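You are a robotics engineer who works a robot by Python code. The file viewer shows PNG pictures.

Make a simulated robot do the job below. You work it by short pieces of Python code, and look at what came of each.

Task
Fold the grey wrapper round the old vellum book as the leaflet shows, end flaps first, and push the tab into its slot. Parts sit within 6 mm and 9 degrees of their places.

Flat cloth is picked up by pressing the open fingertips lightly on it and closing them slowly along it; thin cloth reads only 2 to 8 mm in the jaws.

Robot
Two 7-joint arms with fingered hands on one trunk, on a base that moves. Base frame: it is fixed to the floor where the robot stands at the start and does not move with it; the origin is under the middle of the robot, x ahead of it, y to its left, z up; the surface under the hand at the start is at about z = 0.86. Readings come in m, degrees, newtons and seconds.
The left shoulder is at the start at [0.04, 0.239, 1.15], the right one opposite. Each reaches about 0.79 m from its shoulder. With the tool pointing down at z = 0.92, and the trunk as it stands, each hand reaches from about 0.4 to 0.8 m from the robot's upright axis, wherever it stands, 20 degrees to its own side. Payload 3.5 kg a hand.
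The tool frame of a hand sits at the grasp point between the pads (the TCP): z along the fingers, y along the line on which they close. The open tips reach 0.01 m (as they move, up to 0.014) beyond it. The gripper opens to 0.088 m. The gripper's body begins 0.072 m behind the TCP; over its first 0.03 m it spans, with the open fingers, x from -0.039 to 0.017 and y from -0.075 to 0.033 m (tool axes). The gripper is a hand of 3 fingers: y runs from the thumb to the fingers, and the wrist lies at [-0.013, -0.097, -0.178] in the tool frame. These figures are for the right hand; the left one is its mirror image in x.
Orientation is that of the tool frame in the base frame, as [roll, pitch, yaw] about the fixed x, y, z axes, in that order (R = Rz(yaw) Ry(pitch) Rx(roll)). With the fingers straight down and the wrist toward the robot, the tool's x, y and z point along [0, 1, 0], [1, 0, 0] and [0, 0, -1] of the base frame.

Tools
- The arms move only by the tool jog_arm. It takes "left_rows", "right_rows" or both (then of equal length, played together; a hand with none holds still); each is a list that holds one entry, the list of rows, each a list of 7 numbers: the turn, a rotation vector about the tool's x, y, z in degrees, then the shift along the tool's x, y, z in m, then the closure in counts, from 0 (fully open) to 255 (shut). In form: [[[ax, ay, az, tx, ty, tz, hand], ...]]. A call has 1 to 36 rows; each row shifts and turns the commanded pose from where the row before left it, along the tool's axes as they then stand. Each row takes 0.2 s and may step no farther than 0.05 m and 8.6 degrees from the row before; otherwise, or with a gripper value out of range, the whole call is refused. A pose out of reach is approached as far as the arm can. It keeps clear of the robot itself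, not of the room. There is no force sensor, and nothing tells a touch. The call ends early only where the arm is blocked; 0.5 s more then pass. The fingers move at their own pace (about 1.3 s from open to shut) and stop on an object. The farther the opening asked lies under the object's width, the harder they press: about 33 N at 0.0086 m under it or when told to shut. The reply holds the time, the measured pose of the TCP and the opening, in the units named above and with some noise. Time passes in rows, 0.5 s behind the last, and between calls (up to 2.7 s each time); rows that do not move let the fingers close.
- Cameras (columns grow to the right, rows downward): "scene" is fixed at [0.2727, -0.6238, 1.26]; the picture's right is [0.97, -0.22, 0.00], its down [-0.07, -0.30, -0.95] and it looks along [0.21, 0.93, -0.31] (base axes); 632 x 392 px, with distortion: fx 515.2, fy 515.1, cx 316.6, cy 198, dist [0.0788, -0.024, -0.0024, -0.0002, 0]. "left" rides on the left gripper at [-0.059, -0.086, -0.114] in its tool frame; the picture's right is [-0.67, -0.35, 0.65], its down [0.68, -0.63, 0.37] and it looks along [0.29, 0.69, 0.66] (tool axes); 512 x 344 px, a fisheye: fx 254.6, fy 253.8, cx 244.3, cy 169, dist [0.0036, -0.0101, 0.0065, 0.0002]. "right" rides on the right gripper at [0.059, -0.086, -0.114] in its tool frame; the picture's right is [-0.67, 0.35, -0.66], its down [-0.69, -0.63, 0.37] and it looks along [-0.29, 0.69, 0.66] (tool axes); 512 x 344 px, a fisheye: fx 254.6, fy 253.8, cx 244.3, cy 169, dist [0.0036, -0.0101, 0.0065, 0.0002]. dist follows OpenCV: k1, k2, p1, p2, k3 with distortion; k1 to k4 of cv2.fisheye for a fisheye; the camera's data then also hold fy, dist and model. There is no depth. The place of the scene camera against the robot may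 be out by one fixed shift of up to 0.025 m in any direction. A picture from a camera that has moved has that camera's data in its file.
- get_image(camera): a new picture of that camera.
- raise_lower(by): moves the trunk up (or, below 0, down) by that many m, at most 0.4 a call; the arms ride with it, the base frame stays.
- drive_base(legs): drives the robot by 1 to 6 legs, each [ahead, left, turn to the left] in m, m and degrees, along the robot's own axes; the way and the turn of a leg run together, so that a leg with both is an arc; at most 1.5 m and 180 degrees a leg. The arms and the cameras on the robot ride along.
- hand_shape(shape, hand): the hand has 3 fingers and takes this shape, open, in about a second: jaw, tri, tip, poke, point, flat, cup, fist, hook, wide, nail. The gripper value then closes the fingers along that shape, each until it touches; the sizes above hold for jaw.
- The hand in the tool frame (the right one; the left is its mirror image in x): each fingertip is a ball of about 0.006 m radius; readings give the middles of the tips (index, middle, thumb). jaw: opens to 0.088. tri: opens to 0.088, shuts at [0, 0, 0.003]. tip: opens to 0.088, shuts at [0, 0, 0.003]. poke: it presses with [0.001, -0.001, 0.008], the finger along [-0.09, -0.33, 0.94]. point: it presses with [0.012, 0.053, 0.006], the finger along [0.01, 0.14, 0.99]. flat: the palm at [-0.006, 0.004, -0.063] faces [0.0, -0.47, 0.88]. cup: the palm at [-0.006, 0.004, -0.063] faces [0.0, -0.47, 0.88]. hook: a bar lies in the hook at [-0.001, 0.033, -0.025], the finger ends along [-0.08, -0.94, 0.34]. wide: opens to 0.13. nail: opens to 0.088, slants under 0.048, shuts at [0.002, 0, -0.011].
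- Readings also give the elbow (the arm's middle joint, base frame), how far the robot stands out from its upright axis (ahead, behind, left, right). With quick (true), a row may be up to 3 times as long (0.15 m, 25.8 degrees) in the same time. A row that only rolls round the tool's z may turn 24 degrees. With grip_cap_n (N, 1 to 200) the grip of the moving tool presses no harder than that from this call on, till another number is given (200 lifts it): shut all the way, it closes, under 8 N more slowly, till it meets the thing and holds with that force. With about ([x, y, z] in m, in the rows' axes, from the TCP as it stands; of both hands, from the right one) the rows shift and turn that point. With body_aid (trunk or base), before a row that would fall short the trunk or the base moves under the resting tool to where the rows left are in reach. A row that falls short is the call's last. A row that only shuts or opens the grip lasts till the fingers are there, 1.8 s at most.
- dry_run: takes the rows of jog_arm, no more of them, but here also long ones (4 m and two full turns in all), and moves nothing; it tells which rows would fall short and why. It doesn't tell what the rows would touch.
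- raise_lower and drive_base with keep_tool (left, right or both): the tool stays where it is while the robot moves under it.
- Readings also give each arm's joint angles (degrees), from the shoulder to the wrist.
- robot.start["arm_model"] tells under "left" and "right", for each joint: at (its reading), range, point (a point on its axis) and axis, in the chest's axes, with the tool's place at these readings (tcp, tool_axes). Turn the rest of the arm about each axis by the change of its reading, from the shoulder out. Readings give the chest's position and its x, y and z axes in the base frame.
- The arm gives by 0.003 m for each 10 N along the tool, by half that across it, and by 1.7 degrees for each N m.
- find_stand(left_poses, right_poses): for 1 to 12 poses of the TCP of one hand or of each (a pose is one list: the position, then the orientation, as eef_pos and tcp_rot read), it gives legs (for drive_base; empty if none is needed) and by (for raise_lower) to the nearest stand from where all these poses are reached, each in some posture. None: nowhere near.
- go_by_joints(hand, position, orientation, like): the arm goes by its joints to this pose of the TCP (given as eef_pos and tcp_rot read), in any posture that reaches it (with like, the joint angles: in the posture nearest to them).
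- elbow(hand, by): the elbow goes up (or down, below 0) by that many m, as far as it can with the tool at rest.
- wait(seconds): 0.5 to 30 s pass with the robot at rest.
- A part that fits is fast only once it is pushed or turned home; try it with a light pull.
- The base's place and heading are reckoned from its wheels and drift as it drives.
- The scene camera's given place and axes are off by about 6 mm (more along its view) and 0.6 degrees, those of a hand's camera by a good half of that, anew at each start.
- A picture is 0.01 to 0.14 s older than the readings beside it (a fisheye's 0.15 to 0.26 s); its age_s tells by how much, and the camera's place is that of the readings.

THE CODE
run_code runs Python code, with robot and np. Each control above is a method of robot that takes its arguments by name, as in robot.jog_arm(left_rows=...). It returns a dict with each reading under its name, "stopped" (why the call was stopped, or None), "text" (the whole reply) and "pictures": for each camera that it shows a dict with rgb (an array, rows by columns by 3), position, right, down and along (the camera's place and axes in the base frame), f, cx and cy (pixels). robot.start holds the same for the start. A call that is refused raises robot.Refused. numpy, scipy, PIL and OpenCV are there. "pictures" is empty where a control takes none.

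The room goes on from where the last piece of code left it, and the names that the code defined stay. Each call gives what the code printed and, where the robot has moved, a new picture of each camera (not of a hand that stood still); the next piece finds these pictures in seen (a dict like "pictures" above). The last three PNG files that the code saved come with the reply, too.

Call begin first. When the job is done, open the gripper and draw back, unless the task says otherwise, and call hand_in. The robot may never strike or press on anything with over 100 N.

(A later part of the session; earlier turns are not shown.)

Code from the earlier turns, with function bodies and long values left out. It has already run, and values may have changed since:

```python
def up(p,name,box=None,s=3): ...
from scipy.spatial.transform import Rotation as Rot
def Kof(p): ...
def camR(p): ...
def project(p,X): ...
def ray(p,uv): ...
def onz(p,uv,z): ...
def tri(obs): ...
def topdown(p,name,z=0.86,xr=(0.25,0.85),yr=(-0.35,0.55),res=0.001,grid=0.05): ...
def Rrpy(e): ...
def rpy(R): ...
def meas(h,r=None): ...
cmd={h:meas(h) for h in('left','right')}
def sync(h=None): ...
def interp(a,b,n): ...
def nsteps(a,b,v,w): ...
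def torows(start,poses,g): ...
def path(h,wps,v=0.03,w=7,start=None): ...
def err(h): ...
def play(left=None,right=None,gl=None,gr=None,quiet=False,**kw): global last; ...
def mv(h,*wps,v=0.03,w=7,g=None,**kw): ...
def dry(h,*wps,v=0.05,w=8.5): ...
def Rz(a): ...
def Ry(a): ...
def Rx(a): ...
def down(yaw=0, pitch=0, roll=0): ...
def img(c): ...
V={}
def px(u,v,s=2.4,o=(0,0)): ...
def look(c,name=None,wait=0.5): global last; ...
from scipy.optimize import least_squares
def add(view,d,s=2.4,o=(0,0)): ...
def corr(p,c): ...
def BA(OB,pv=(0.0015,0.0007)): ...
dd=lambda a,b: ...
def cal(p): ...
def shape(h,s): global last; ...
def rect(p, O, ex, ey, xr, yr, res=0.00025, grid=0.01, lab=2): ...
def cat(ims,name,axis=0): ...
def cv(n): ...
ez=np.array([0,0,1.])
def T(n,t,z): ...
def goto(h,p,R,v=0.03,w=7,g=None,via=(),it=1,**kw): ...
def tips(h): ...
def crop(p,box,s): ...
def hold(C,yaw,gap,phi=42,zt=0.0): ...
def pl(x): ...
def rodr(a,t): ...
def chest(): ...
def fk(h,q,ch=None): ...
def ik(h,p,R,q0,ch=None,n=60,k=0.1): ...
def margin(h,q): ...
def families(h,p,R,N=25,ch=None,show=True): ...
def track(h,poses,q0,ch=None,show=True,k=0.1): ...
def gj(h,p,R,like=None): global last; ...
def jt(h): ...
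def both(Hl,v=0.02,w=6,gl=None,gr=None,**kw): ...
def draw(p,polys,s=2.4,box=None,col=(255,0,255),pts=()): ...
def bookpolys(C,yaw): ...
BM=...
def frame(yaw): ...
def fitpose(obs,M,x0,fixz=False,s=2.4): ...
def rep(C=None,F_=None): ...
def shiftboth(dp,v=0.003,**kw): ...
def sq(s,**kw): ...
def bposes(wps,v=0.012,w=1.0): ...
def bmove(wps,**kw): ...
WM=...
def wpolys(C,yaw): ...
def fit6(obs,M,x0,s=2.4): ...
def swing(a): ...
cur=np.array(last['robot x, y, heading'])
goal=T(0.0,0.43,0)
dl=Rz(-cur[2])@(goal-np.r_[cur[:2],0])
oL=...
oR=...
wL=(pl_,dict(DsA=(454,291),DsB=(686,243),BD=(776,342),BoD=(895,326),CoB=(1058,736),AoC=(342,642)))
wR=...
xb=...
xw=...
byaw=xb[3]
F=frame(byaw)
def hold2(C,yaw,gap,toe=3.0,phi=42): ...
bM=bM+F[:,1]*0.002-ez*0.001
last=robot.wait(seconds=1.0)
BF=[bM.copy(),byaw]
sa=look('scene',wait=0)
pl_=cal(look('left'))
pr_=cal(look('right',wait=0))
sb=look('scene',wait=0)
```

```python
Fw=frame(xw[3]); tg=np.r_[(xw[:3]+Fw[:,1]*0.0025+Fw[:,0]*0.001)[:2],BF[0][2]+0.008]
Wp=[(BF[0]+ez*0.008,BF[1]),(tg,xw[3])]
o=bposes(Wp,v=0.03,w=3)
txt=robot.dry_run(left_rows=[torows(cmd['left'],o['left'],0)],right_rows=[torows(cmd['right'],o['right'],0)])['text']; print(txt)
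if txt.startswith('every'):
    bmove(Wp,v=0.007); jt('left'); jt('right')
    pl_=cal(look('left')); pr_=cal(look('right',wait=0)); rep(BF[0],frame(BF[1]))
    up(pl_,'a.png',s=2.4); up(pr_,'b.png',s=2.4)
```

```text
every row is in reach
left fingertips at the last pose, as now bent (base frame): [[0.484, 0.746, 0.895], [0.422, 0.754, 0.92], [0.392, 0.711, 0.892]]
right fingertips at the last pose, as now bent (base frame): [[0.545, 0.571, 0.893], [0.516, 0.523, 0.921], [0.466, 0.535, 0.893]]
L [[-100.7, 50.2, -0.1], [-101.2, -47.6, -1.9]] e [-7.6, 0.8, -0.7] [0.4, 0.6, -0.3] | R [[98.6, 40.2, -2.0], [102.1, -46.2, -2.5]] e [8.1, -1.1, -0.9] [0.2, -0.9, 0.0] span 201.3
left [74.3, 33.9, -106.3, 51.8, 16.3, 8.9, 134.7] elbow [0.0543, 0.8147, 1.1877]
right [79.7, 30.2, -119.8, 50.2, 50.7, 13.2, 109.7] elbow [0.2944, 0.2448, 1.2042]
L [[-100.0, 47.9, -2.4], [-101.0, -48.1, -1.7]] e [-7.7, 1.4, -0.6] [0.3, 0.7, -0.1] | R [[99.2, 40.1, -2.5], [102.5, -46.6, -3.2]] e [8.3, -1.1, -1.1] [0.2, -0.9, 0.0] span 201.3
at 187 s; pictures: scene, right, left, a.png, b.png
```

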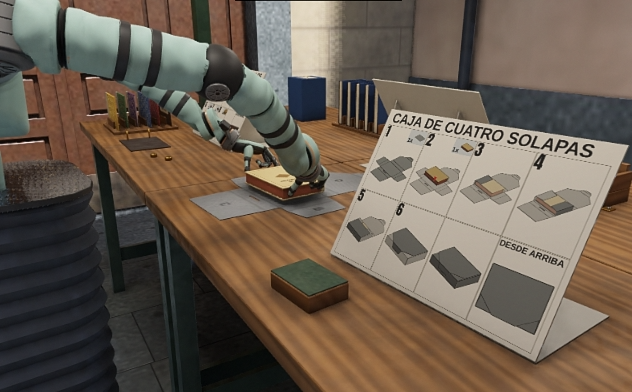

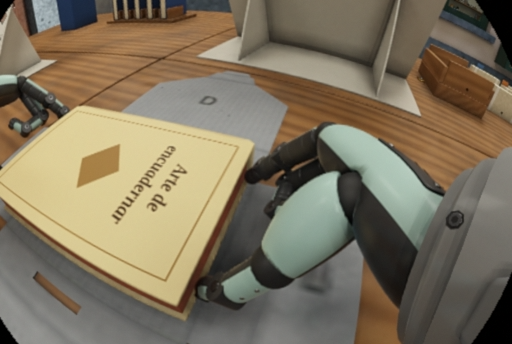

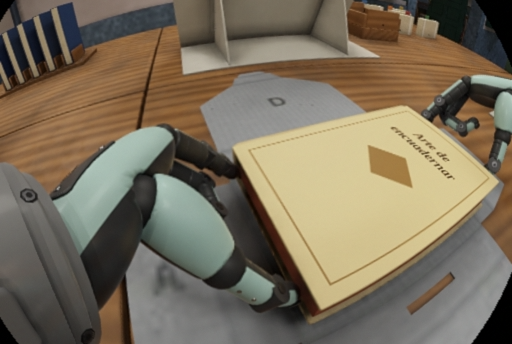

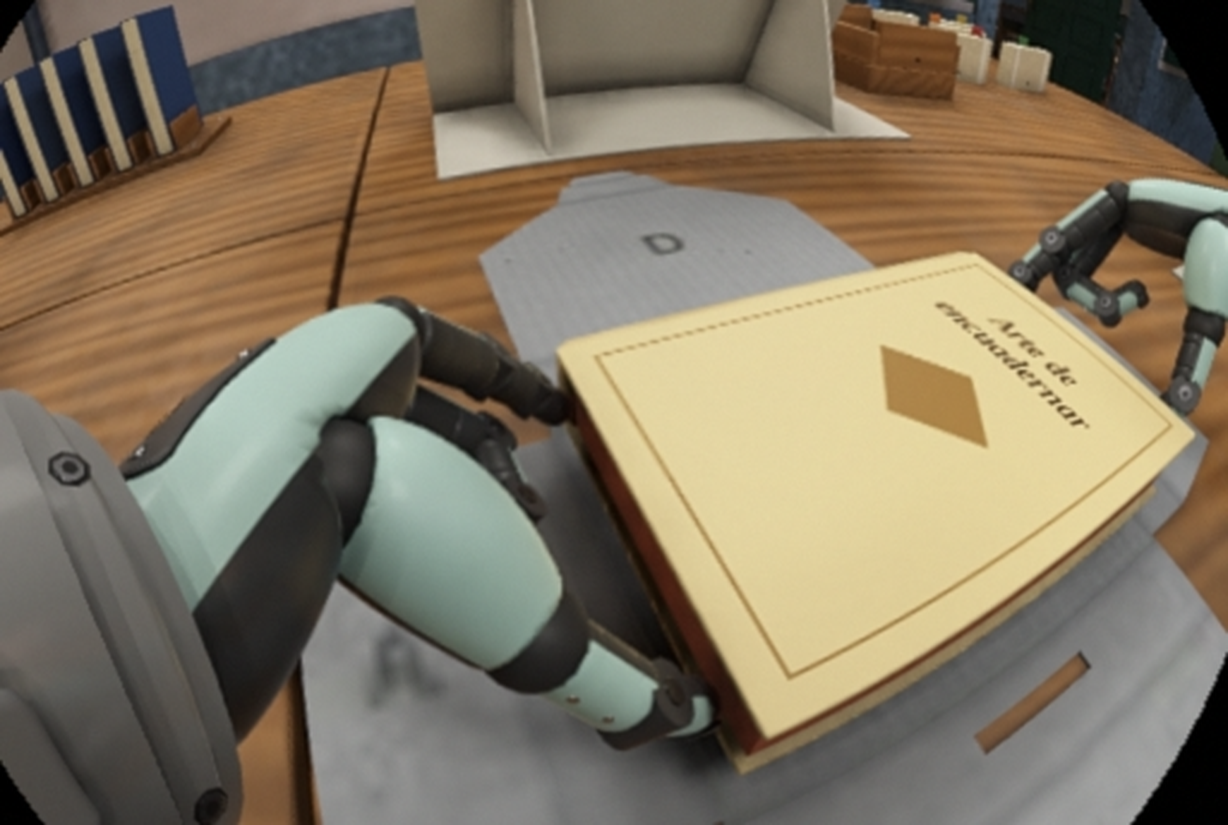

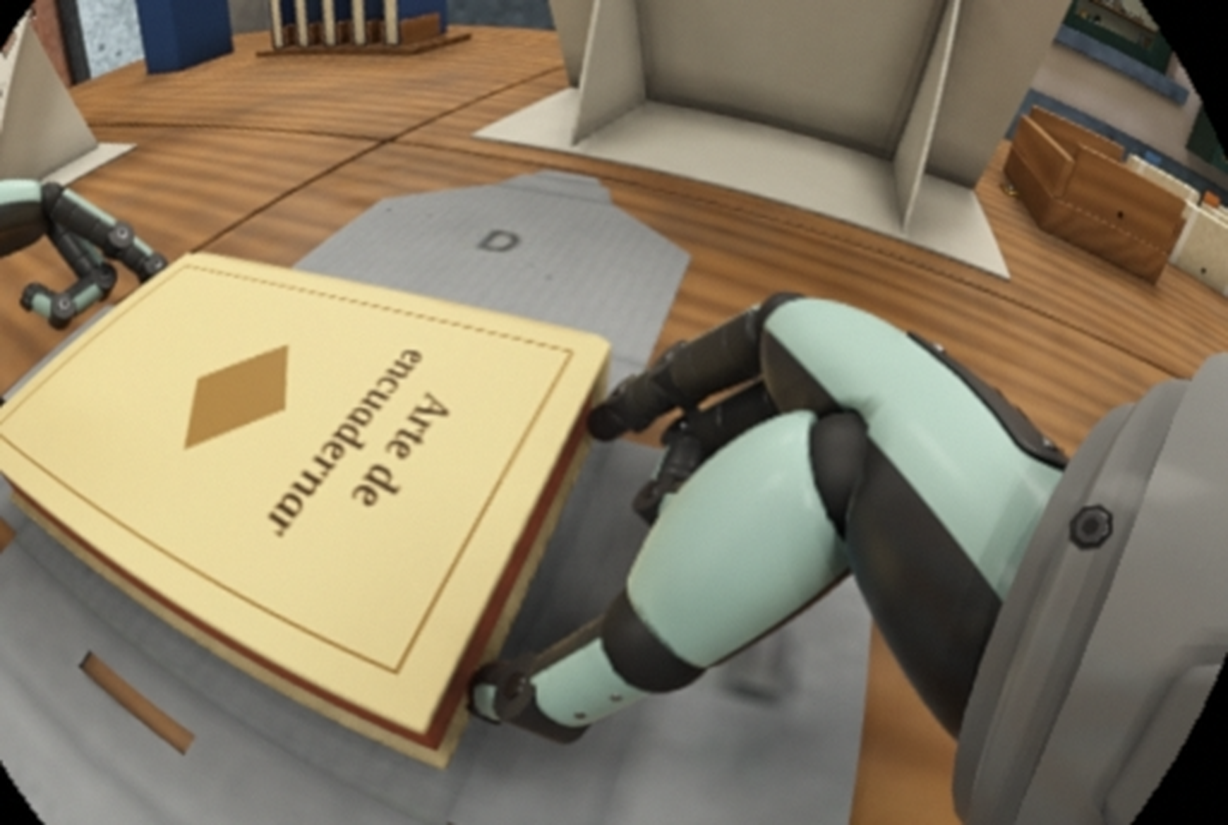

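```python
WM.update(sA1=(-.026,-.0835,0),sA2=(-.026,-.090,0),sB1=(.026,-.0835,0),sB2=(.026,-.090,0))
oL=(pl_,dict(fsb=(597,357),ffb=(790,676),fft=(1172,426),fst=(978,263),ds=(880,345),dt=(972,380),df=(988,448),db=(888,409)))
oR=(pr_,dict(fsb=(185,267),fst=(572,351),fft=(397,671),ds=(289,345),dt=(286,406),df=(185,449),db=(198,379)))
wL=(pl_,dict(DsA=(479,260),DsB=(785,201),BC=(1154,537),BoC=(1210,441),sA1=(975,738),sA2=(986,755),sB1=(1081,652),sB2=(1090,667)))
wR=(pr_,dict(DsA=(383,199),DsB=(690,258),AC=(14,535),sA1=(89,651),sA2=(80,667),sB1=(194,737),sB2=(185,755)))
for o,w_ in (([oL],[wL]),([oR],[wR]),([oL,oR],[wL,wR])):
    x6,R6=fit6(o,BM,[*xw[:2],0.91,22,0,0]); xw2=fitpose(w_,WM,xw)
    print('rel',((x6[:3]-R6[:,2]*0.016-xw2[:3])@frame(xw2[3])*1000).round(1),(x6[3]-xw2[3]).round(2))
```

```text
[ 0.474   0.6418  0.908  23.2424 -0.6898  0.1768] rms 0.39
[ 0.4715  0.6418  0.8616 22.5935] rms px 0.35
rel [ 0.9  2.2 30.4] 0.65
[ 4.70900e-01  6.39300e-01  9.08500e-01  2.29729e+01 -8.90900e-01
 -1.48000e-02] rms 0.38
[ 0.4691  0.6385  0.8625 22.0135] rms px 0.42
rel [-0.1  1.7 30. ] 0.96
[ 0.4726  0.6414  0.9077 22.8334 -0.8044  0.6883] rms 1.54
[ 0.4703  0.6405  0.8614 22.5038] rms px 1.41
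rel [-0.1  2.2 30.4] 0.33
at 187 s; pictures: none, as the robot has not moved
```

```python
Fw=frame(22.3)
c=BF[0]-Fw[:,1]*0.0015-Fw[:,0]*0.0004
bmove([(c-ez*0.008,BF[1]-0.7),(c-ez*0.0175,BF[1]-0.7)],v=0.003)
pa=cal(look('left',wait=0))
goal=T(0.537,0.42,BF[0][2]); print(goal)
bmove([(BF[0]+(goal-BF[0])*0.3,BF[1]-0.6)],v=0.005)
pb=cal(look('left',wait=0))
cat([crop(x,(200,60,512,344),2) for x in (pa,pb)],'a.png',1)
```

```text
L [[-102.1, 43.8, 2.9], [-101.6, -45.0, 2.6]] e [-11.8, 1.0, 4.1] [0.5, 0.1, 0.9] | R [[98.0, 40.6, 2.4], [101.9, -46.5, 1.7]] e [7.5, -1.0, 3.8] [0.2, -0.5, 0.3] span 201.8
[0.38682992 0.56136584 0.877     ]
L [[-100.3, 42.5, -0.1], [-100.3, -46.0, -0.2]] e [-8.8, 0.5, 1.9] [0.3, 0.4, 0.5] | R [[98.3, 41.5, 1.0], [100.6, -46.7, 0.2]] e [6.4, -0.2, 2.1] [0.3, -0.6, 0.0] span 199.8
at 193 s; pictures: scene, right, left, a.png
```

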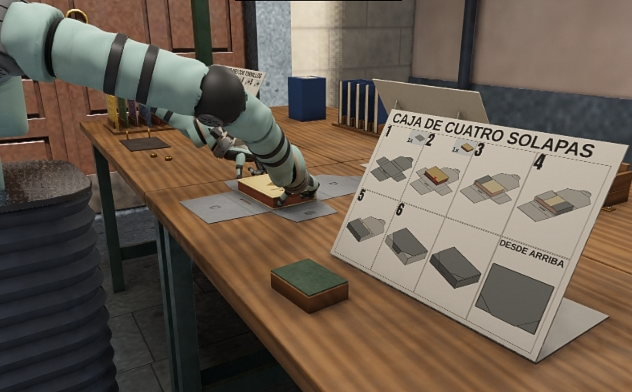

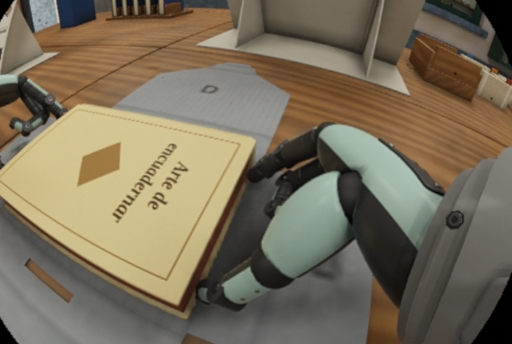

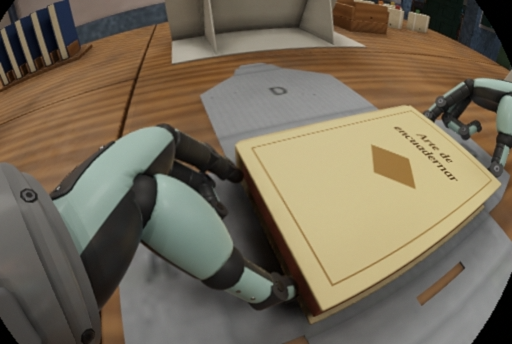

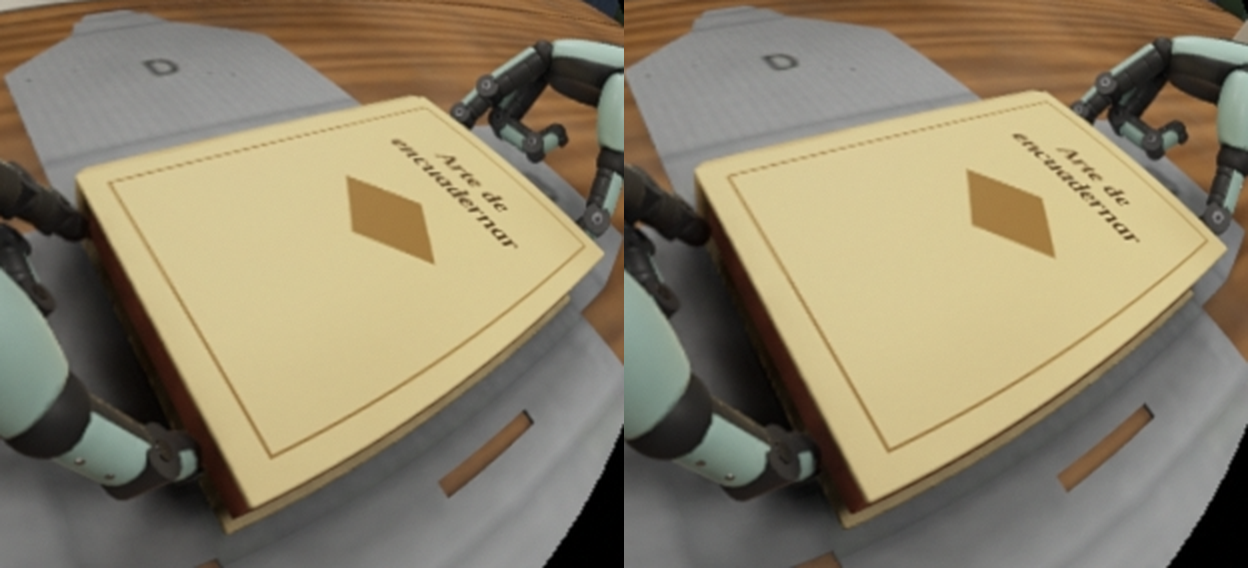

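```python
bmove([(BF[0]-ez*0.001,BF[1]),(goal-ez*0.0015,20.0)],v=0.005)
u=frame(20)[:,0]
both({'left':(cmd['left'][0]-u*0.016+ez*0.003,cmd['left'][1]),'right':(cmd['right'][0]+u*0.016+ez*0.003,cmd['right'][1])},v=0.002)
sync(); both(hold([goal[0],goal[1],0.99],20,0.04))
pl_=cal(look('left','l11')); pr_=cal(look('right','r9',wait=0))
up(pl_,'a.png',s=2.4); up(pr_,'b.png',s=2.4)
```

```text
L [[-100.7, 43.0, 0.0], [-101.7, -43.5, 0.5]] e [-9.3, 2.2, 1.7] [0.5, 0.5, 0.7] | R [[98.7, 40.4, 0.2], [102.1, -47.0, 0.8]] e [7.9, -0.5, 2.8] [0.4, -0.7, -0.1] span 201.6
left t 201.2 [0.3484, 0.6644, 0.8782] [179.6, 41.9, 111.9] open 0.0783 err [-0.0012  0.0009 -0.001 ] [ 0.2 -0.2  0.4]
right t 201.2 [0.4232, 0.4578, 0.8789] [179.8, -41.9, 108.3] open 0.0811 err [-0.0008 -0.0014 -0.0003] [-0.  -0.2 -0. ]
left t 203.7 [0.3377, 0.6971, 0.9921] [179.7, 42.1, 109.6] open 0.0835 err [-0.0003  0.0015  0.0006] [-0.  -0.2 -0.2]
right t 203.7 [0.435, 0.4273, 0.9922] [179.8, -41.8, 110.1] open 0.0868 err [-0.0007  0.0002  0.0007] [-0.1 -0.2 -0. ]
at 204 s; pictures: scene, right, left, a.png, b.png
```

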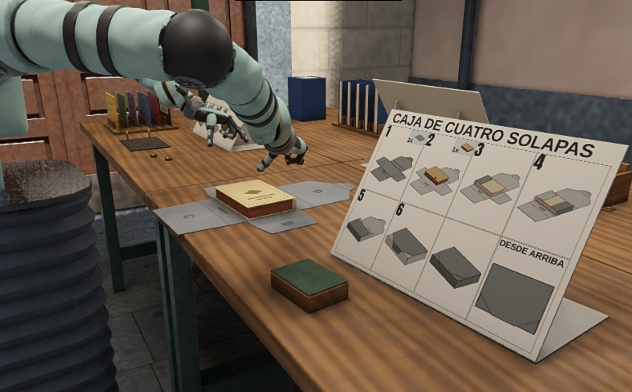

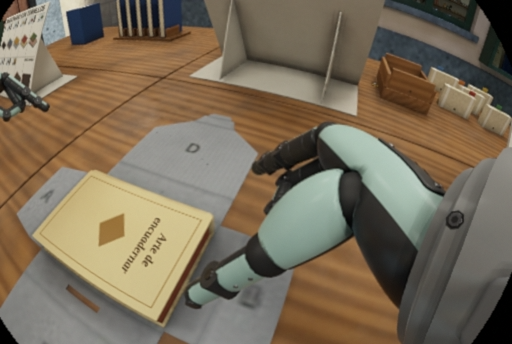

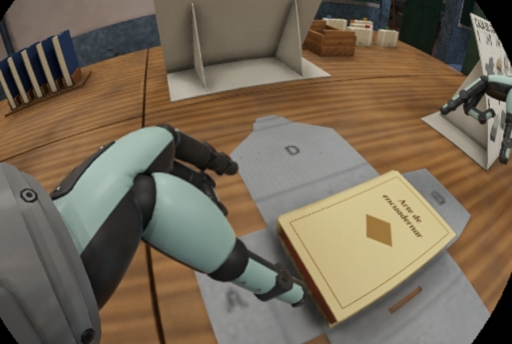

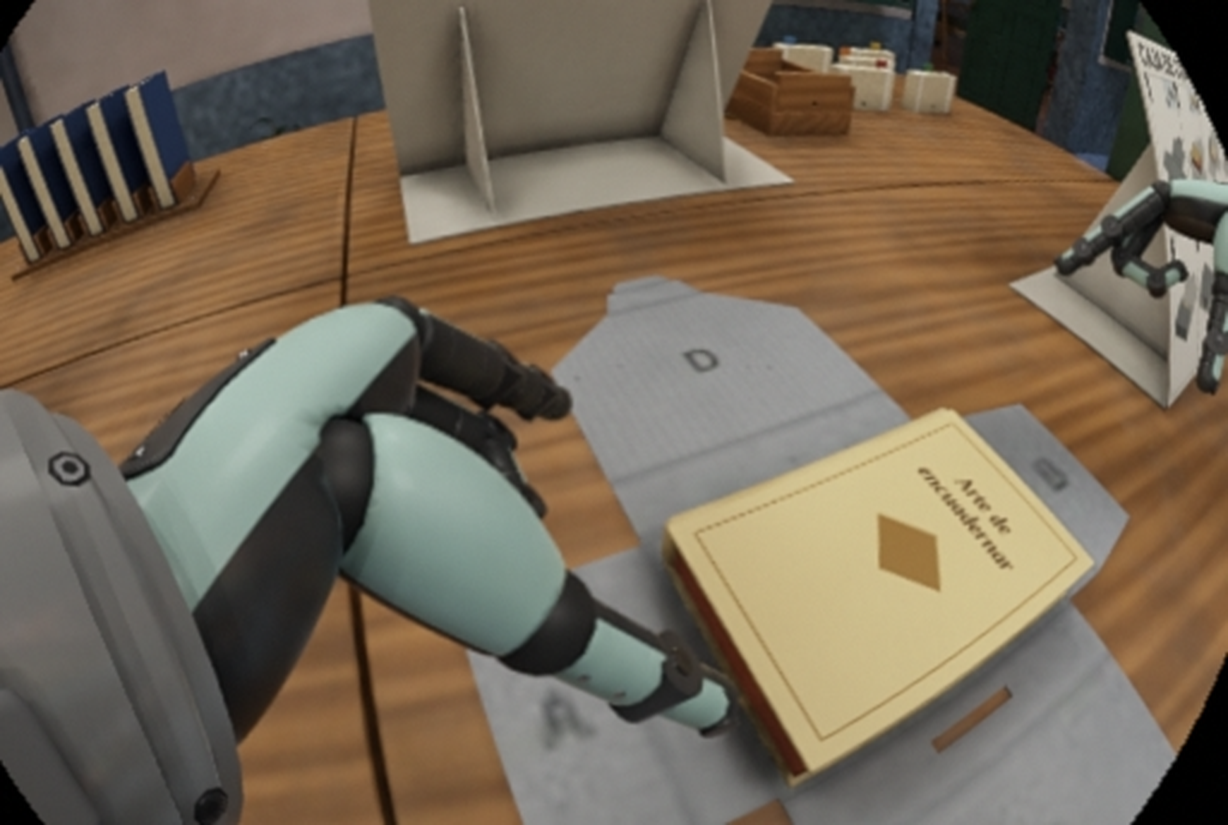

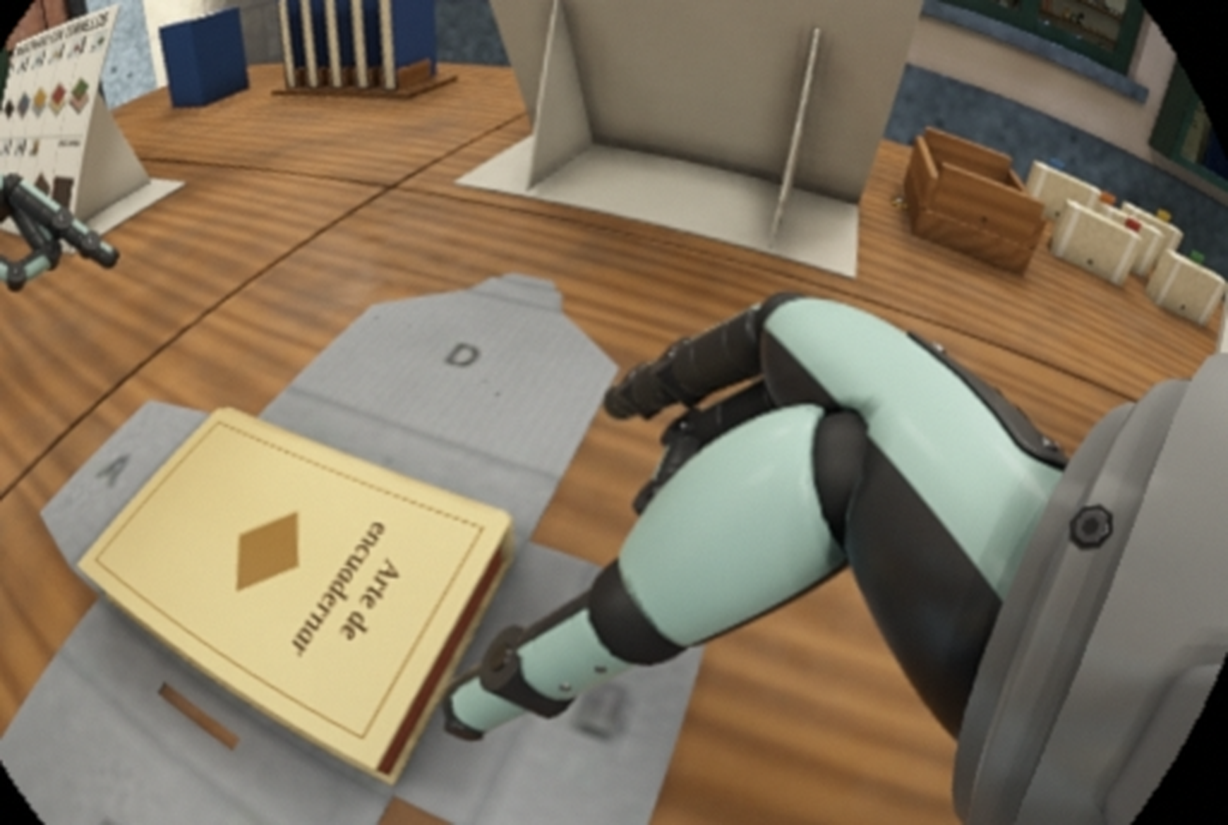

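```python
oL=(pl_,dict(fsb=(696,533),ffb=(821,740),fft=(1077,559),fst=(950,423),ds=(878,514),dt=(936,536),df=(941,591),db=(880,568)))
wL=(pl_,dict(DsB=(798,308),AD=(641,546),AC=(779,799),BoD=(1022,405),BoC=(1129,517),BC=(1070,599),sA1=(932,741),sA2=(939,753),sB1=(1005,686),sB2=(1013,697)))
oR=(pr_,dict(fsb=(220,422),fst=(483,526),fft=(362,737),ffb=(96,561),ds=(297,511),dt=(299,566),df=(236,591),db=(238,535)))
wR=(pr_,dict(DsA=(372,306),DsB=(618,368),BD=(527,541),BC=(392,796),AoD=(149,401),AoC=(40,513),AC=(98,597),sA1=(165,683),sA2=(158,694),sB1=(239,737),sB2=(233,750)))
for o,w_ in (([oL],[wL]),([oR],[wR]),([oL,oR],[wL,wR])):
    xb=fitpose(o,BM,[.387,.56,.894,20]); xw=fitpose(w_,WM,[.387,.56,.863,20])
    print('rel',((xb[:3]-xw[:3])@frame(xw[3])*1000).round(1),(xb[3]-xw[3]).round(2))
WO=np.r_[xw[:2],0.8625]; WY=xw[3]
def W(u,v,z): return WO+frame(WY)@np.array([u,v,z])/1000
def toW(X): return ((np.asarray(X)-WO)@frame(WY)*1000).round(1)
shape('left','nail')
goto('left',W(20,-20,170),down(WY),g=120)
pr_=cal(look('right')); up(pr_,'a.png',(0,0,256,200),4.5); print(last['left_fingertips'],last['left_opening'],toW(pr_['position']))
```

```text
[ 0.3833  0.5596  0.8922 20.5308] rms px 0.34
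[ 0.3869  0.5636  0.8614 19.8951] rms px 0.38
rel [ 2.5 -4.7 30.8] 0.64
[ 0.3833  0.5594  0.8948 20.5456] rms px 0.37
[ 0.3874  0.5621  0.8633 20.0102] rms px 0.33
rel [ 1.2 -4.8 31.4] 0.54
[ 0.3831  0.5603  0.8934 20.5814] rms px 0.47
[ 0.3871  0.5634  0.8615 19.9127] rms px 0.49
rel [ 1.6 -4.8 31.9] 0.67
left nail 0.0835 [[-0.0003, 0.0499, 0.0018], [0.0074, -0.0028, -0.0394], [-0.0009, -0.0504, 0.0011]]
left t 207.7 [0.3763, 0.5376, 1.0329] [-179.9, -0.2, 109.8] open 0.0466 err [ 0.0012 -0.0002  0.0004] [ 0.2  0.2 -0.1]
[[0.0002, 0.0292, -0.0115], [0.0083, -0.0024, -0.0406], [-0.0002, -0.0298, -0.0115]] 0.0466 [176.9 -86.6 253.4]
at 208 s; pictures: scene, left, a.png
```

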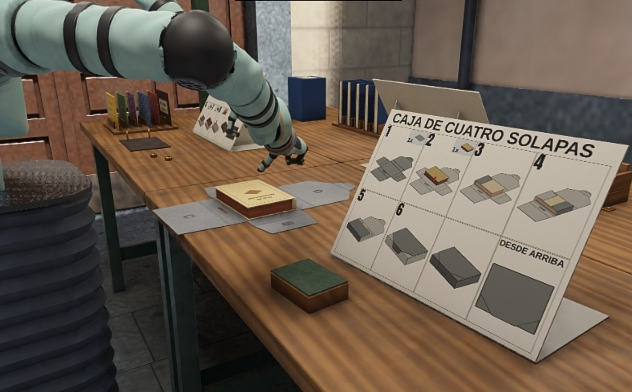

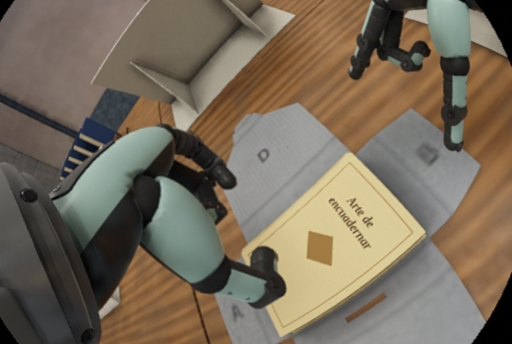

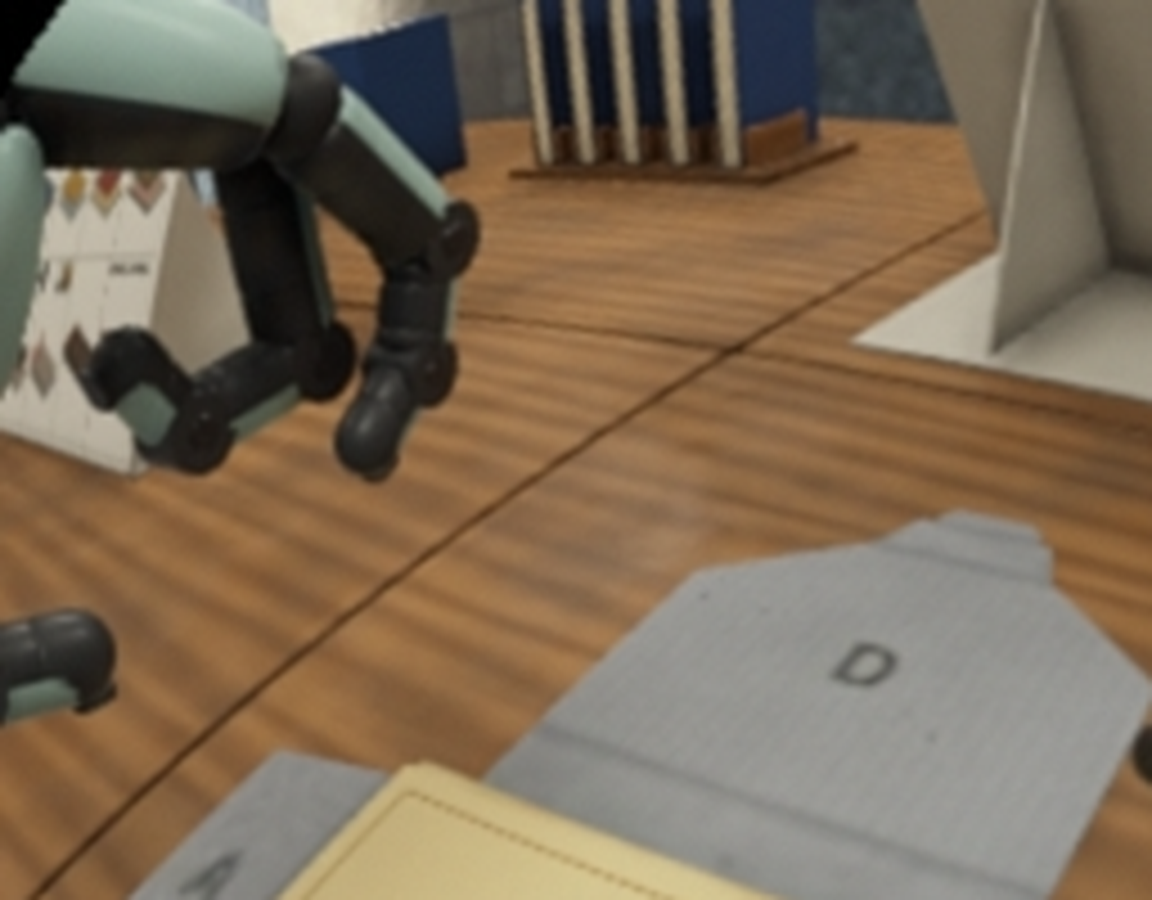

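```python
P_=W(40,25,200); d_=P_-pr_['position']; d_/=np.linalg.norm(d_)
R0=down(WY); a=np.cross(R0[:,0],d_); Rn=Rot.from_rotvec(a/np.linalg.norm(a)*np.arcsin(np.linalg.norm(a))).as_matrix()@R0
print(project(pr_,P_),dry('left',(P_,Rn)))
goto('left',P_,Rn)
ims=[]
for g in (120,180):
    play(left=[cmd['left']],gl=g,quiet=True)
    pr_=cal(look('right')); p,R=meas('left'); print(last['left_fingertips'])
    ims.append(rect(pr_,p,R[:,1],-R[:,2],(-0.07,0.07),(-0.015,0.07),res=0.000125,grid=0.005))
cat(ims,'a.png')
```

```text
[[106.55954301  68.76684108]] every row is in reach
left fingertips at the last pose, as now bent (base frame): [[0.452, 0.529, 1.077], [0.424, 0.555, 1.099], [0.396, 0.547, 1.071]]
left t 210.5 [0.4243, 0.5339, 1.0626] [173.8, 16.9, 70.6] open 0.0466 err [ 0.0001 -0.0004  0.0001] [-0.1 -0.1 -0.1]
[[0.0002, 0.0292, -0.0115], [0.0083, -0.0024, -0.0406], [-0.0002, -0.0298, -0.0115]]
[[-0.0009, 0.019, -0.0107], [0.0069, -0.0023, -0.0406], [-0.0002, -0.0193, -0.0111]]
at 213 s; pictures: scene, left, a.png
```

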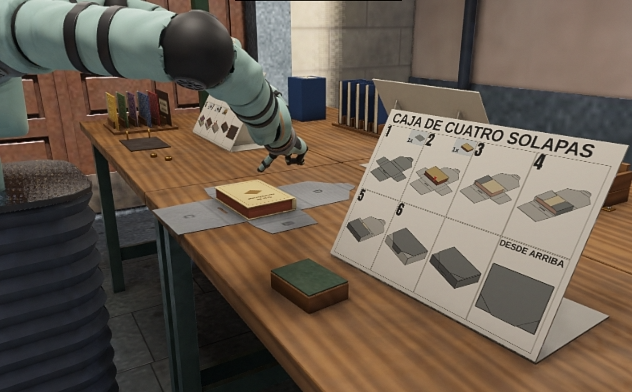

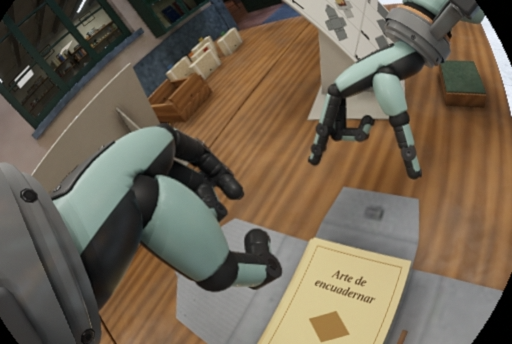

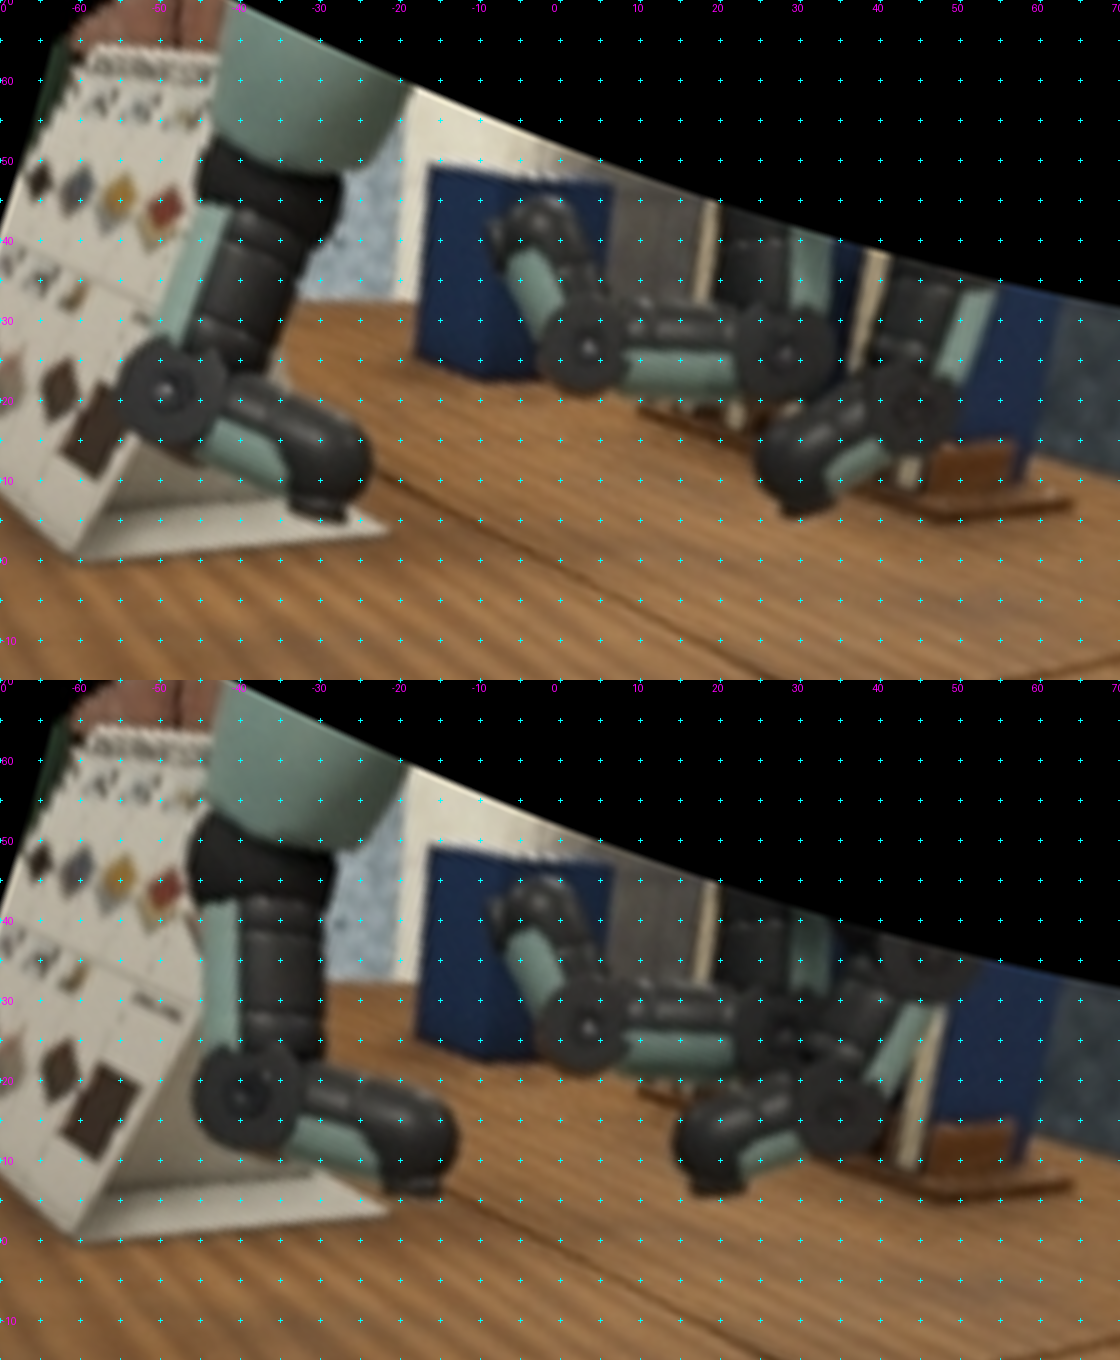

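```python
ims=[]
for g in (0,50,90):
    play(left=[cmd['left']],gl=g,quiet=True)
    pr_=cal(look('right')); p,R=meas('left'); print(g,last['left_fingertips'])
    ims.append(rect(pr_,p,R[:,1],-R[:,2],(-0.07,0.07),(-0.015,0.045),res=0.000125,grid=0.005))
cat(ims,'a.png')
print('A thumb');families('left',W(-170,0,20),down(WY-90,22))
print('A index');families('left',W(-170,0,20),down(WY+90,-22))
```

```text
0 [[-0.0004, 0.0474, 0.0033], [0.0069, -0.0023, -0.0406], [-0.0008, -0.0499, 0.0005]]
50 [[0.0006, 0.0372, 0.0037], [0.0078, -0.0037, -0.0401], [0.001, -0.0373, 0.0029]]
90 [[0.0, 0.0345, -0.0049], [0.0071, -0.0026, -0.0403], [-0.0001, -0.0354, -0.0062]]
A thumb
left [ 67.  32. -94.  34. -31.  78.  44.] margin 32 elbow [0.05 0.81 1.15]
left [ 56.  28. -50.  33. -80.  87.  53.] margin 31 elbow [0.03 0.8  1.11]
left [  52.   23.  -27.   33. -107.   95.   52.] margin 31 elbow [0.03 0.78 1.1 ]
left [  51.   16.   -3.   33.  111. -105.  -66.] margin 31 elbow [0.03 0.76 1.09]
left [  54.    6.   38.   33.   78. -120.  -65.] margin 29 elbow [0.05 0.73 1.09]
left [  74.   29. -123.   33. -136.  -80. -100.] margin 24 elbow [0.07 0.8  1.17]
left [ 69.  -0. 103.  33. 112. 123.  14.] margin 23 elbow [0.09 0.7  1.13]
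left [  69.   -0.  101.   33.   19. -123.  -81.] margin 23 elbow [0.09 0.7  1.13]
A index
left [  82.   29. -101.   62. -117.   85.  -64.] margin 46 elbow [0.09 0.78 1.22]
left [  47.  -10.   12.   61.  107.  129. -134.] margin 13 elbow [0.05 0.63 1.05]
left [  47.  -10.   12.   61.   20. -129.  139.] margin 13 elbow [0.05 0.63 1.05]
left [  83.   29. -102.   62.  113.  -84.  165.] margin 7 elbow [0.09 0.78 1.22]
at 221 s; pictures: scene, left, a.png
```

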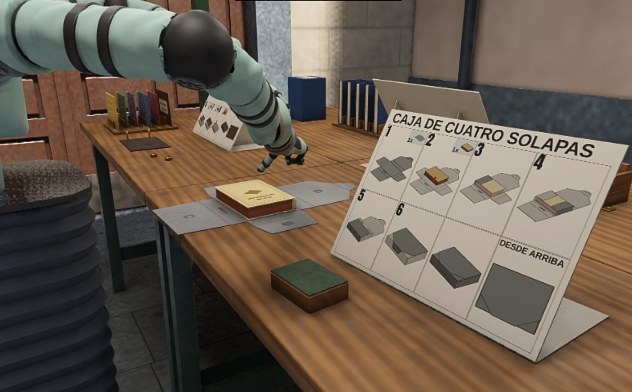

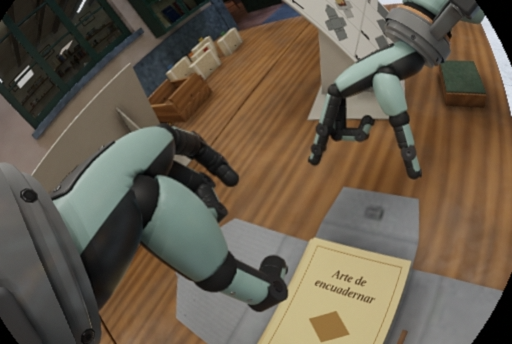

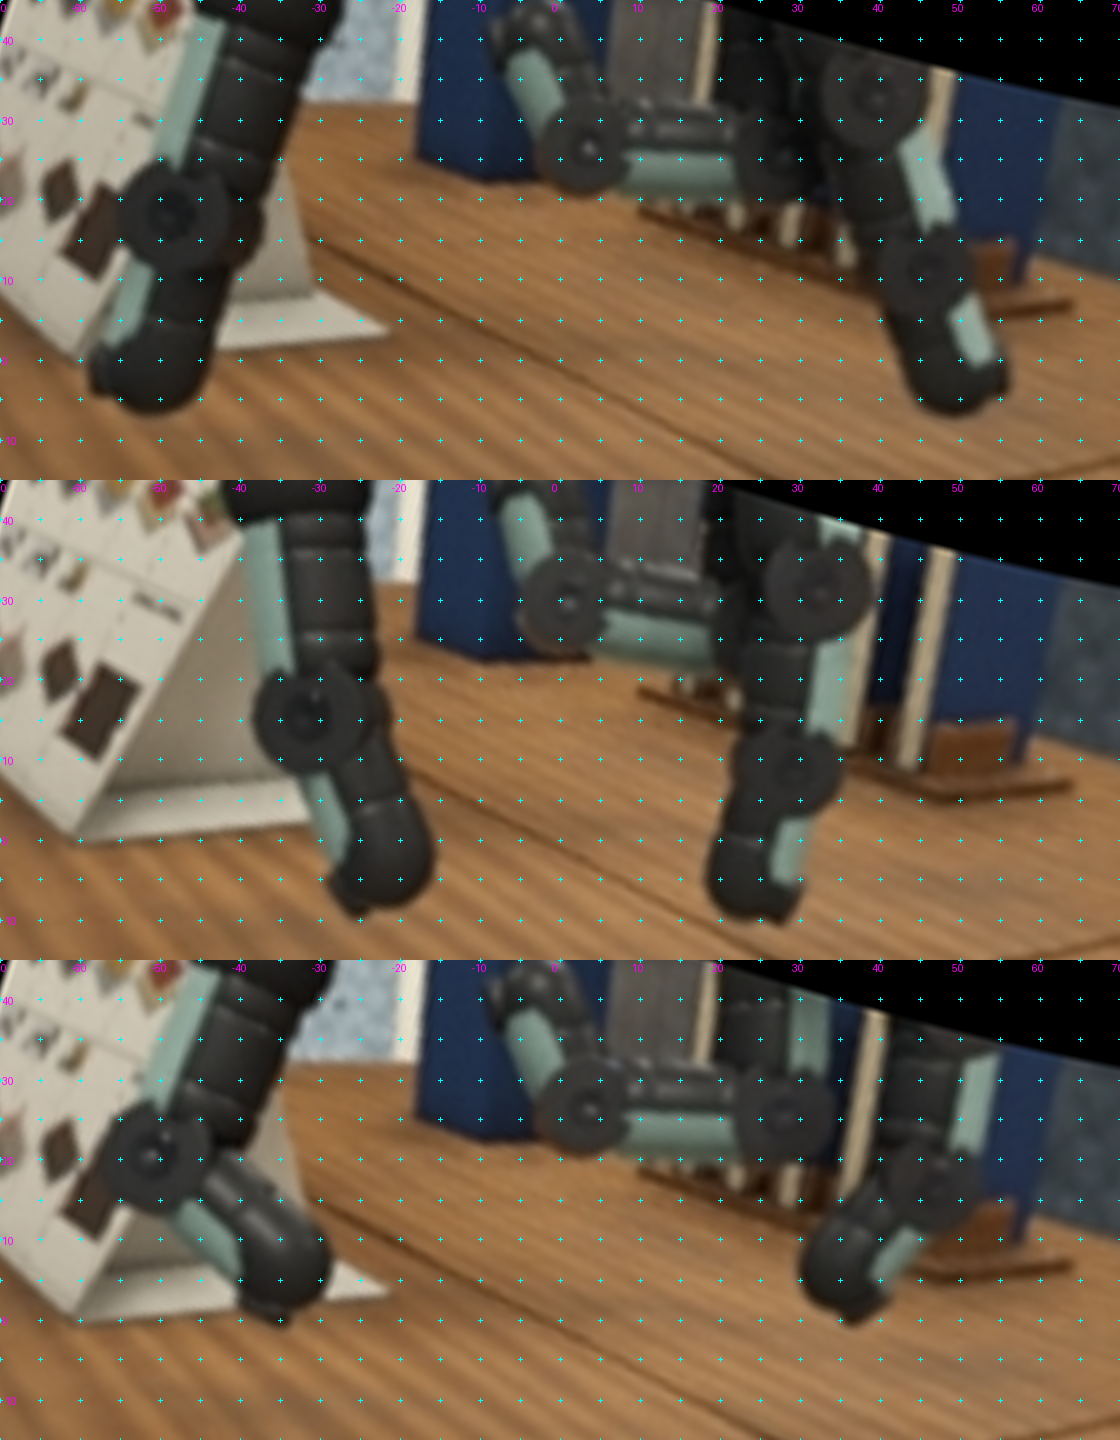

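```python
play(left=[cmd['left']],gl=0,quiet=True)
last=robot.drive_base(legs=[[0.05,0.0,-1.9]],keep_tool='both'); sync(); print(last['stopped'],last['robot x, y, heading'],last['stands out']); jt('left'); jt('right')
Rpush=down(WY-90,0,35)
print('push');families('left',W(0,-80,16),Rpush)
print('A thumb');families('left',W(-165,0,20),down(WY-90,18))
print('pin');families('right',W(70,-160,6),down(WY,0,35))
print('B thumb');families('right',W(165,0,20),down(WY+90,18))
```

```text
None [-0.0772, 0.4102, 20.2] [0.562, 0.25, 0.335, 0.56]
left [111.7, 34.6, -116.2, 91.2, 92.1, -11.8, 59.0] elbow [0.1352, 0.7751, 1.3747]
right [60.1, 72.8, -79.2, 112.2, 46.5, -21.0, 103.6] elbow [0.2875, 0.0308, 1.2318]
push
left [  75.   34. -106.  109.   14.  -44.   52.] margin 35 elbow [0.12 0.82 1.19]
left [ 14.   9. -36. 107.  43. -72. -39.] margin 32 elbow [-0.07  0.7   0.96]
left [  97.   21. -132.  108.  153.   48. -107.] margin 11 elbow [0.17 0.74 1.28]
A thumb
left [  36.   31.  -25.   67. -111.   89.   73.] margin 53 elbow [0.01 0.83 1.05]
left [ 69.  49. -99.  68. -25.  53.  55.] margin 48 elbow [0.06 0.88 1.19]
left [ 35.  28. -20.  67. 118. -94. -53.] margin 46 elbow [0.01 0.82 1.04]
left [  83.   43. -128.   67. -140.  -56. -117.] margin 19 elbow [0.1  0.86 1.24]
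left [  81.  -12.  123.   67.    5. -133.  -92.] margin 11 elbow [0.17 0.64 1.16]
left [ 79. -13. 120.  68.  87. 135. -11.] margin 10 elbow [0.17 0.64 1.15]
pin
right [-14.  12. -20. 125.  40. -69.  48.] margin 19 elbow [-0.01  0.13  0.96]
right [ 29.  56. -74. 126.  10. -54. 127.] margin 18 elbow [0.23 0.03 1.09]
right [  52.   57. -100.  127.  150.   58.  -56.] margin 14 elbow [0.29 0.07 1.15]
B thumb
right [  36.   34.  -24.   66. -109.   92.   69.] margin 55 elbow [0.26 0.13 1.06]
right [ 67.  52. -97.  67. -28.  58.  53.] margin 50 elbow [0.33 0.12 1.19]
right [ 34.  30. -16.  66. 120. -98. -53.] margin 44 elbow [0.25 0.14 1.04]
right [  82.   46. -128.   66. -141.  -59. -116.] margin 19 elbow [0.35 0.17 1.24]
right [  80.   -8.  124.   66.    4. -136.  -93.] margin 15 elbow [0.27 0.38 1.16]
right [ 79.  -8. 122.  66.  82. 137. -15.] margin 15 elbow [0.27 0.38 1.16]
at 223 s; pictures: scene, left
```

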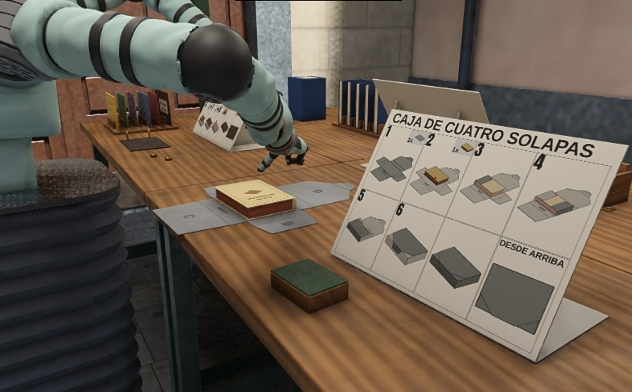

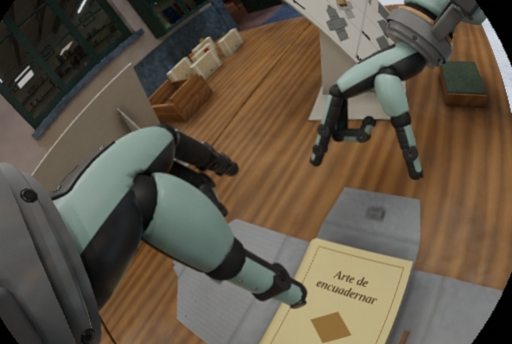

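```python
from scipy.ndimage import map_coordinates
def samp(im,uv): return np.stack([map_coordinates(im[...,c],[uv[...,1],uv[...,0]],order=1,cval=0) for c in range(3)],-1)
HALF=np.array([(40,260.5),(98.7,216.3),(98.7,70.3),(133.5,70.3),(195,57.7),(195,-57.7),(133.5,-70.3),(98.7,-70.3),(98.7,-110),(91.6,-225.1),(0,-225.1)])/1000
def wsegs(parts='ABCD'):
    S_=[]
    lab=['D','D','E','E','E','E','E','C','C','C']
    for sg in (1,-1):
        for i,l in enumerate(lab):
            l=('B' if sg>0 else 'A') if l=='E' else l
            if l not in parts: continue
            a=HALF[i]*[sg,1]; b=HALF[i+1]*[sg,1]; t=(b-a)/np.linalg.norm(b-a); n=np.array([-t[1],t[0]])*sg
            S_.append((a,b,n))
    return S_
def fitedges(ps,segs,x0,kind,z=0,fixz=True,verbose=True):
    x=np.array(x0,float); P=[];N=[];Kd=[]
    for i,(a,b,n) in enumerate(segs):
        L=np.linalg.norm(b-a)
        for s in np.arange(0.004,L-0.003,0.003): P.append(np.r_[a+(b-a)*s/L,z]); N.append(np.r_[n,0]); Kd.append(kind if isinstance(kind,str) else kind[i])
    P=np.array(P);N=np.array(N)
    for rng in (0.010,0.006,0.005):
        ss=np.arange(-rng,rng,0.00025); obs=[]
        for p in ps:
            im=np.asarray(p['rgb'],float); Fm=frame(x[3])
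            X=x[:3]+(P[:,None]+N[:,None]*ss[None,:,None])@Fm.T
            uv=project(p,X).reshape(len(P),len(ss),2); c=samp(im,uv); lum=c.sum(-1)/3+1; sat=(c[...,0]-c[...,2])/lum
            for i in range(len(P)):
                if uv[i].min()<2 or uv[i,:,0].max()>im.shape[1]-3 or uv[i,:,1].max()>im.shape[0]-3 or lum[i].min()<30: continue
                if Kd[i]=='grey':
                    f=sat[i]
                    if not(abs(f[:3].mean())<0.1 and f[-3:].mean()>0.5 and lum[i,:3].mean()>70 and abs(c[i,0,1]-c[i,0,0])<10): continue
                    f=c[i,:,0]-c[i,:,2]; j=np.argmax(f>(f[:3].mean()+f[-3:].mean())/2)
                elif Kd[i]=='dia':
                    f=c[i,:,2]
                    if not(sat[i,0]>0.6 and 0.2<sat[i,-1]<0.55 and f[-1]>f[0]+30): continue
                    j=np.argmax(f>(f[0]+f[-1])/2)
                else:
                    f=c[i,:,2]; j=np.argmin(f)
                    if not(0.2<sat[i,0]<0.55 and 0.2<sat[i,-1]<0.55 and min(f[0],f[-1])>f[j]+10 and lum[i].min()>90 and 2<j<len(ss)-3): continue
                obs.append((p['position'],(X[i,j]-p['position']),i,np.linalg.norm(uv[i,-1]-uv[i,0])/(2*rng)))
        if len(obs)<10: print('too few'); return x
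        C=np.array([o[0] for o in obs]);Dv=np.array([o[1] for o in obs]);ii=np.array([o[2] for o in obs]);wt=np.array([o[3] for o in obs])
        def f(y):
            X=C+Dv*((y[2]+z-C[:,2])/Dv[:,2])[:,None]; L=(X-y[:3])@frame(y[3])
            return np.r_[((L-P[ii])*N[ii]).sum(1)*wt,(y[2]-x0[2])*(1e5 if fixz else 100)]
        r=least_squares(f,x,x_scale=[.001,.001,.001,.3],loss='soft_l1',f_scale=0.4); x=r.x
    if verbose: print('fit',x.round(4),'n',len(obs),'med px',np.median(np.abs(r.fun)).round(2))
    return x
def bsegs():
    A=np.array; d=[A([-.019,0]),A([0,.025]),A([.019,0]),A([0,-.025])]; fr=[A([-.086,-.0533]),A([-.086,.0533]),A([.086,.0533]),A([.086,-.0533])]; S_=[];K=[]
    for L,k in((d,'dia'),(fr,'line')):
        for i in range(4):
            a,b=L[i],L[(i+1)%4]; t=(b-a)/np.linalg.norm(b-a); S_.append((a,b,A([-t[1],t[0]]))); K.append(k)
    return S_,K
def locate(ps,parts='ABCD',book=True,setw=True,fixz=False):
    global WO,WY,xb
    x=fitedges(ps,wsegs(parts),[*WO,WY],'grey',fixz=fixz)
    if book:
        sg,K=bsegs(); y=fitedges(ps,sg,[*(x[:2]+(xb[:2]-WO[:2])),x[2]+0.0318,xb[3]+x[3]-WY],K,fixz=True)
        print('book rel',((y[:3]-x[:3])@frame(x[3])*1000).round(1),(y[3]-x[3]).round(2))
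        if setw: xb=y
    if setw: WO=np.r_[x[:2],WO[2]]; WY=x[3]
    return x
locate([cal(V['l11'])],setw=False);locate([cal(V['r9'])],setw=False)
shape('left','tip')
goto('right',W(130,-130,90),down(WY,0,38))
print(dry('left',(W(-20,-100,90),Rpush)))
goto('left',W(-20,-100,90),Rpush); jt('left'); jt('right')
pl_=cal(look('left')); pr_=cal(look('right',wait=0)); locate([pl_],setw=False); locate([pr_],setw=False)
```

```text
fit [ 0.3859  0.5645  0.863  20.0154] n 268 med px 0.09
fit [ 0.3821  0.5609  0.8948 20.4909] n 214 med px 0.37
book rel [ 2.1 -4.8 31.8] 0.48
fit [ 0.3877  0.5606  0.8655 19.9967] n 259 med px 0.11
fit [ 0.383   0.5576  0.8973 20.443 ] n 214 med px 0.35
book rel [ 1.2 -5.5 31.8] 0.45
left tip 0.0859 [[-0.0006, 0.0487, 0.001], [0.0071, -0.0026, -0.0403], [0.0006, -0.0503, 0.0012]]
right t 226.4 [0.3088, 0.3964, 0.9513] [-179.9, -38.0, 109.8] open 0.0868 err [-0.0003 -0.0005 -0.0012] [-0.   0.1 -0.1]
every row is in reach
left fingertips at the last pose, as now bent (base frame): [[0.302, 0.502, 0.95], [0.267, 0.545, 0.988], [0.268, 0.595, 0.951]]
left t 230.5 [0.2862, 0.547, 0.9509] [-179.9, -35.1, 20.0] open 0.086 err [-0.     -0.0011 -0.0016] [ 0.1 -0.1  0.1]
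left [89.0, 41.1, -110.2, 124.1, 20.0, -49.9, 59.9] elbow [0.1184, 0.839, 1.2696]
right [34.7, 75.3, -66.4, 134.6, 23.5, -41.2, 121.8] elbow [0.23, -0.0161, 1.1797]
fit [ 0.3838  0.5634  0.865  19.9481] n 161 med px 0.18
fit [ 0.3805  0.5596  0.8968 20.5252] n 139 med px 0.33
book rel [ 2.5 -4.4 31.8] 0.58
fit [ 0.3845  0.5601  0.8651 20.0223] n 235 med px 0.14
fit [ 0.3802  0.5572  0.8969 20.5435] n 166 med px 0.34
book rel [ 1.2 -5.  31.8] 0.52
at 231 s; pictures: scene, right, left
```

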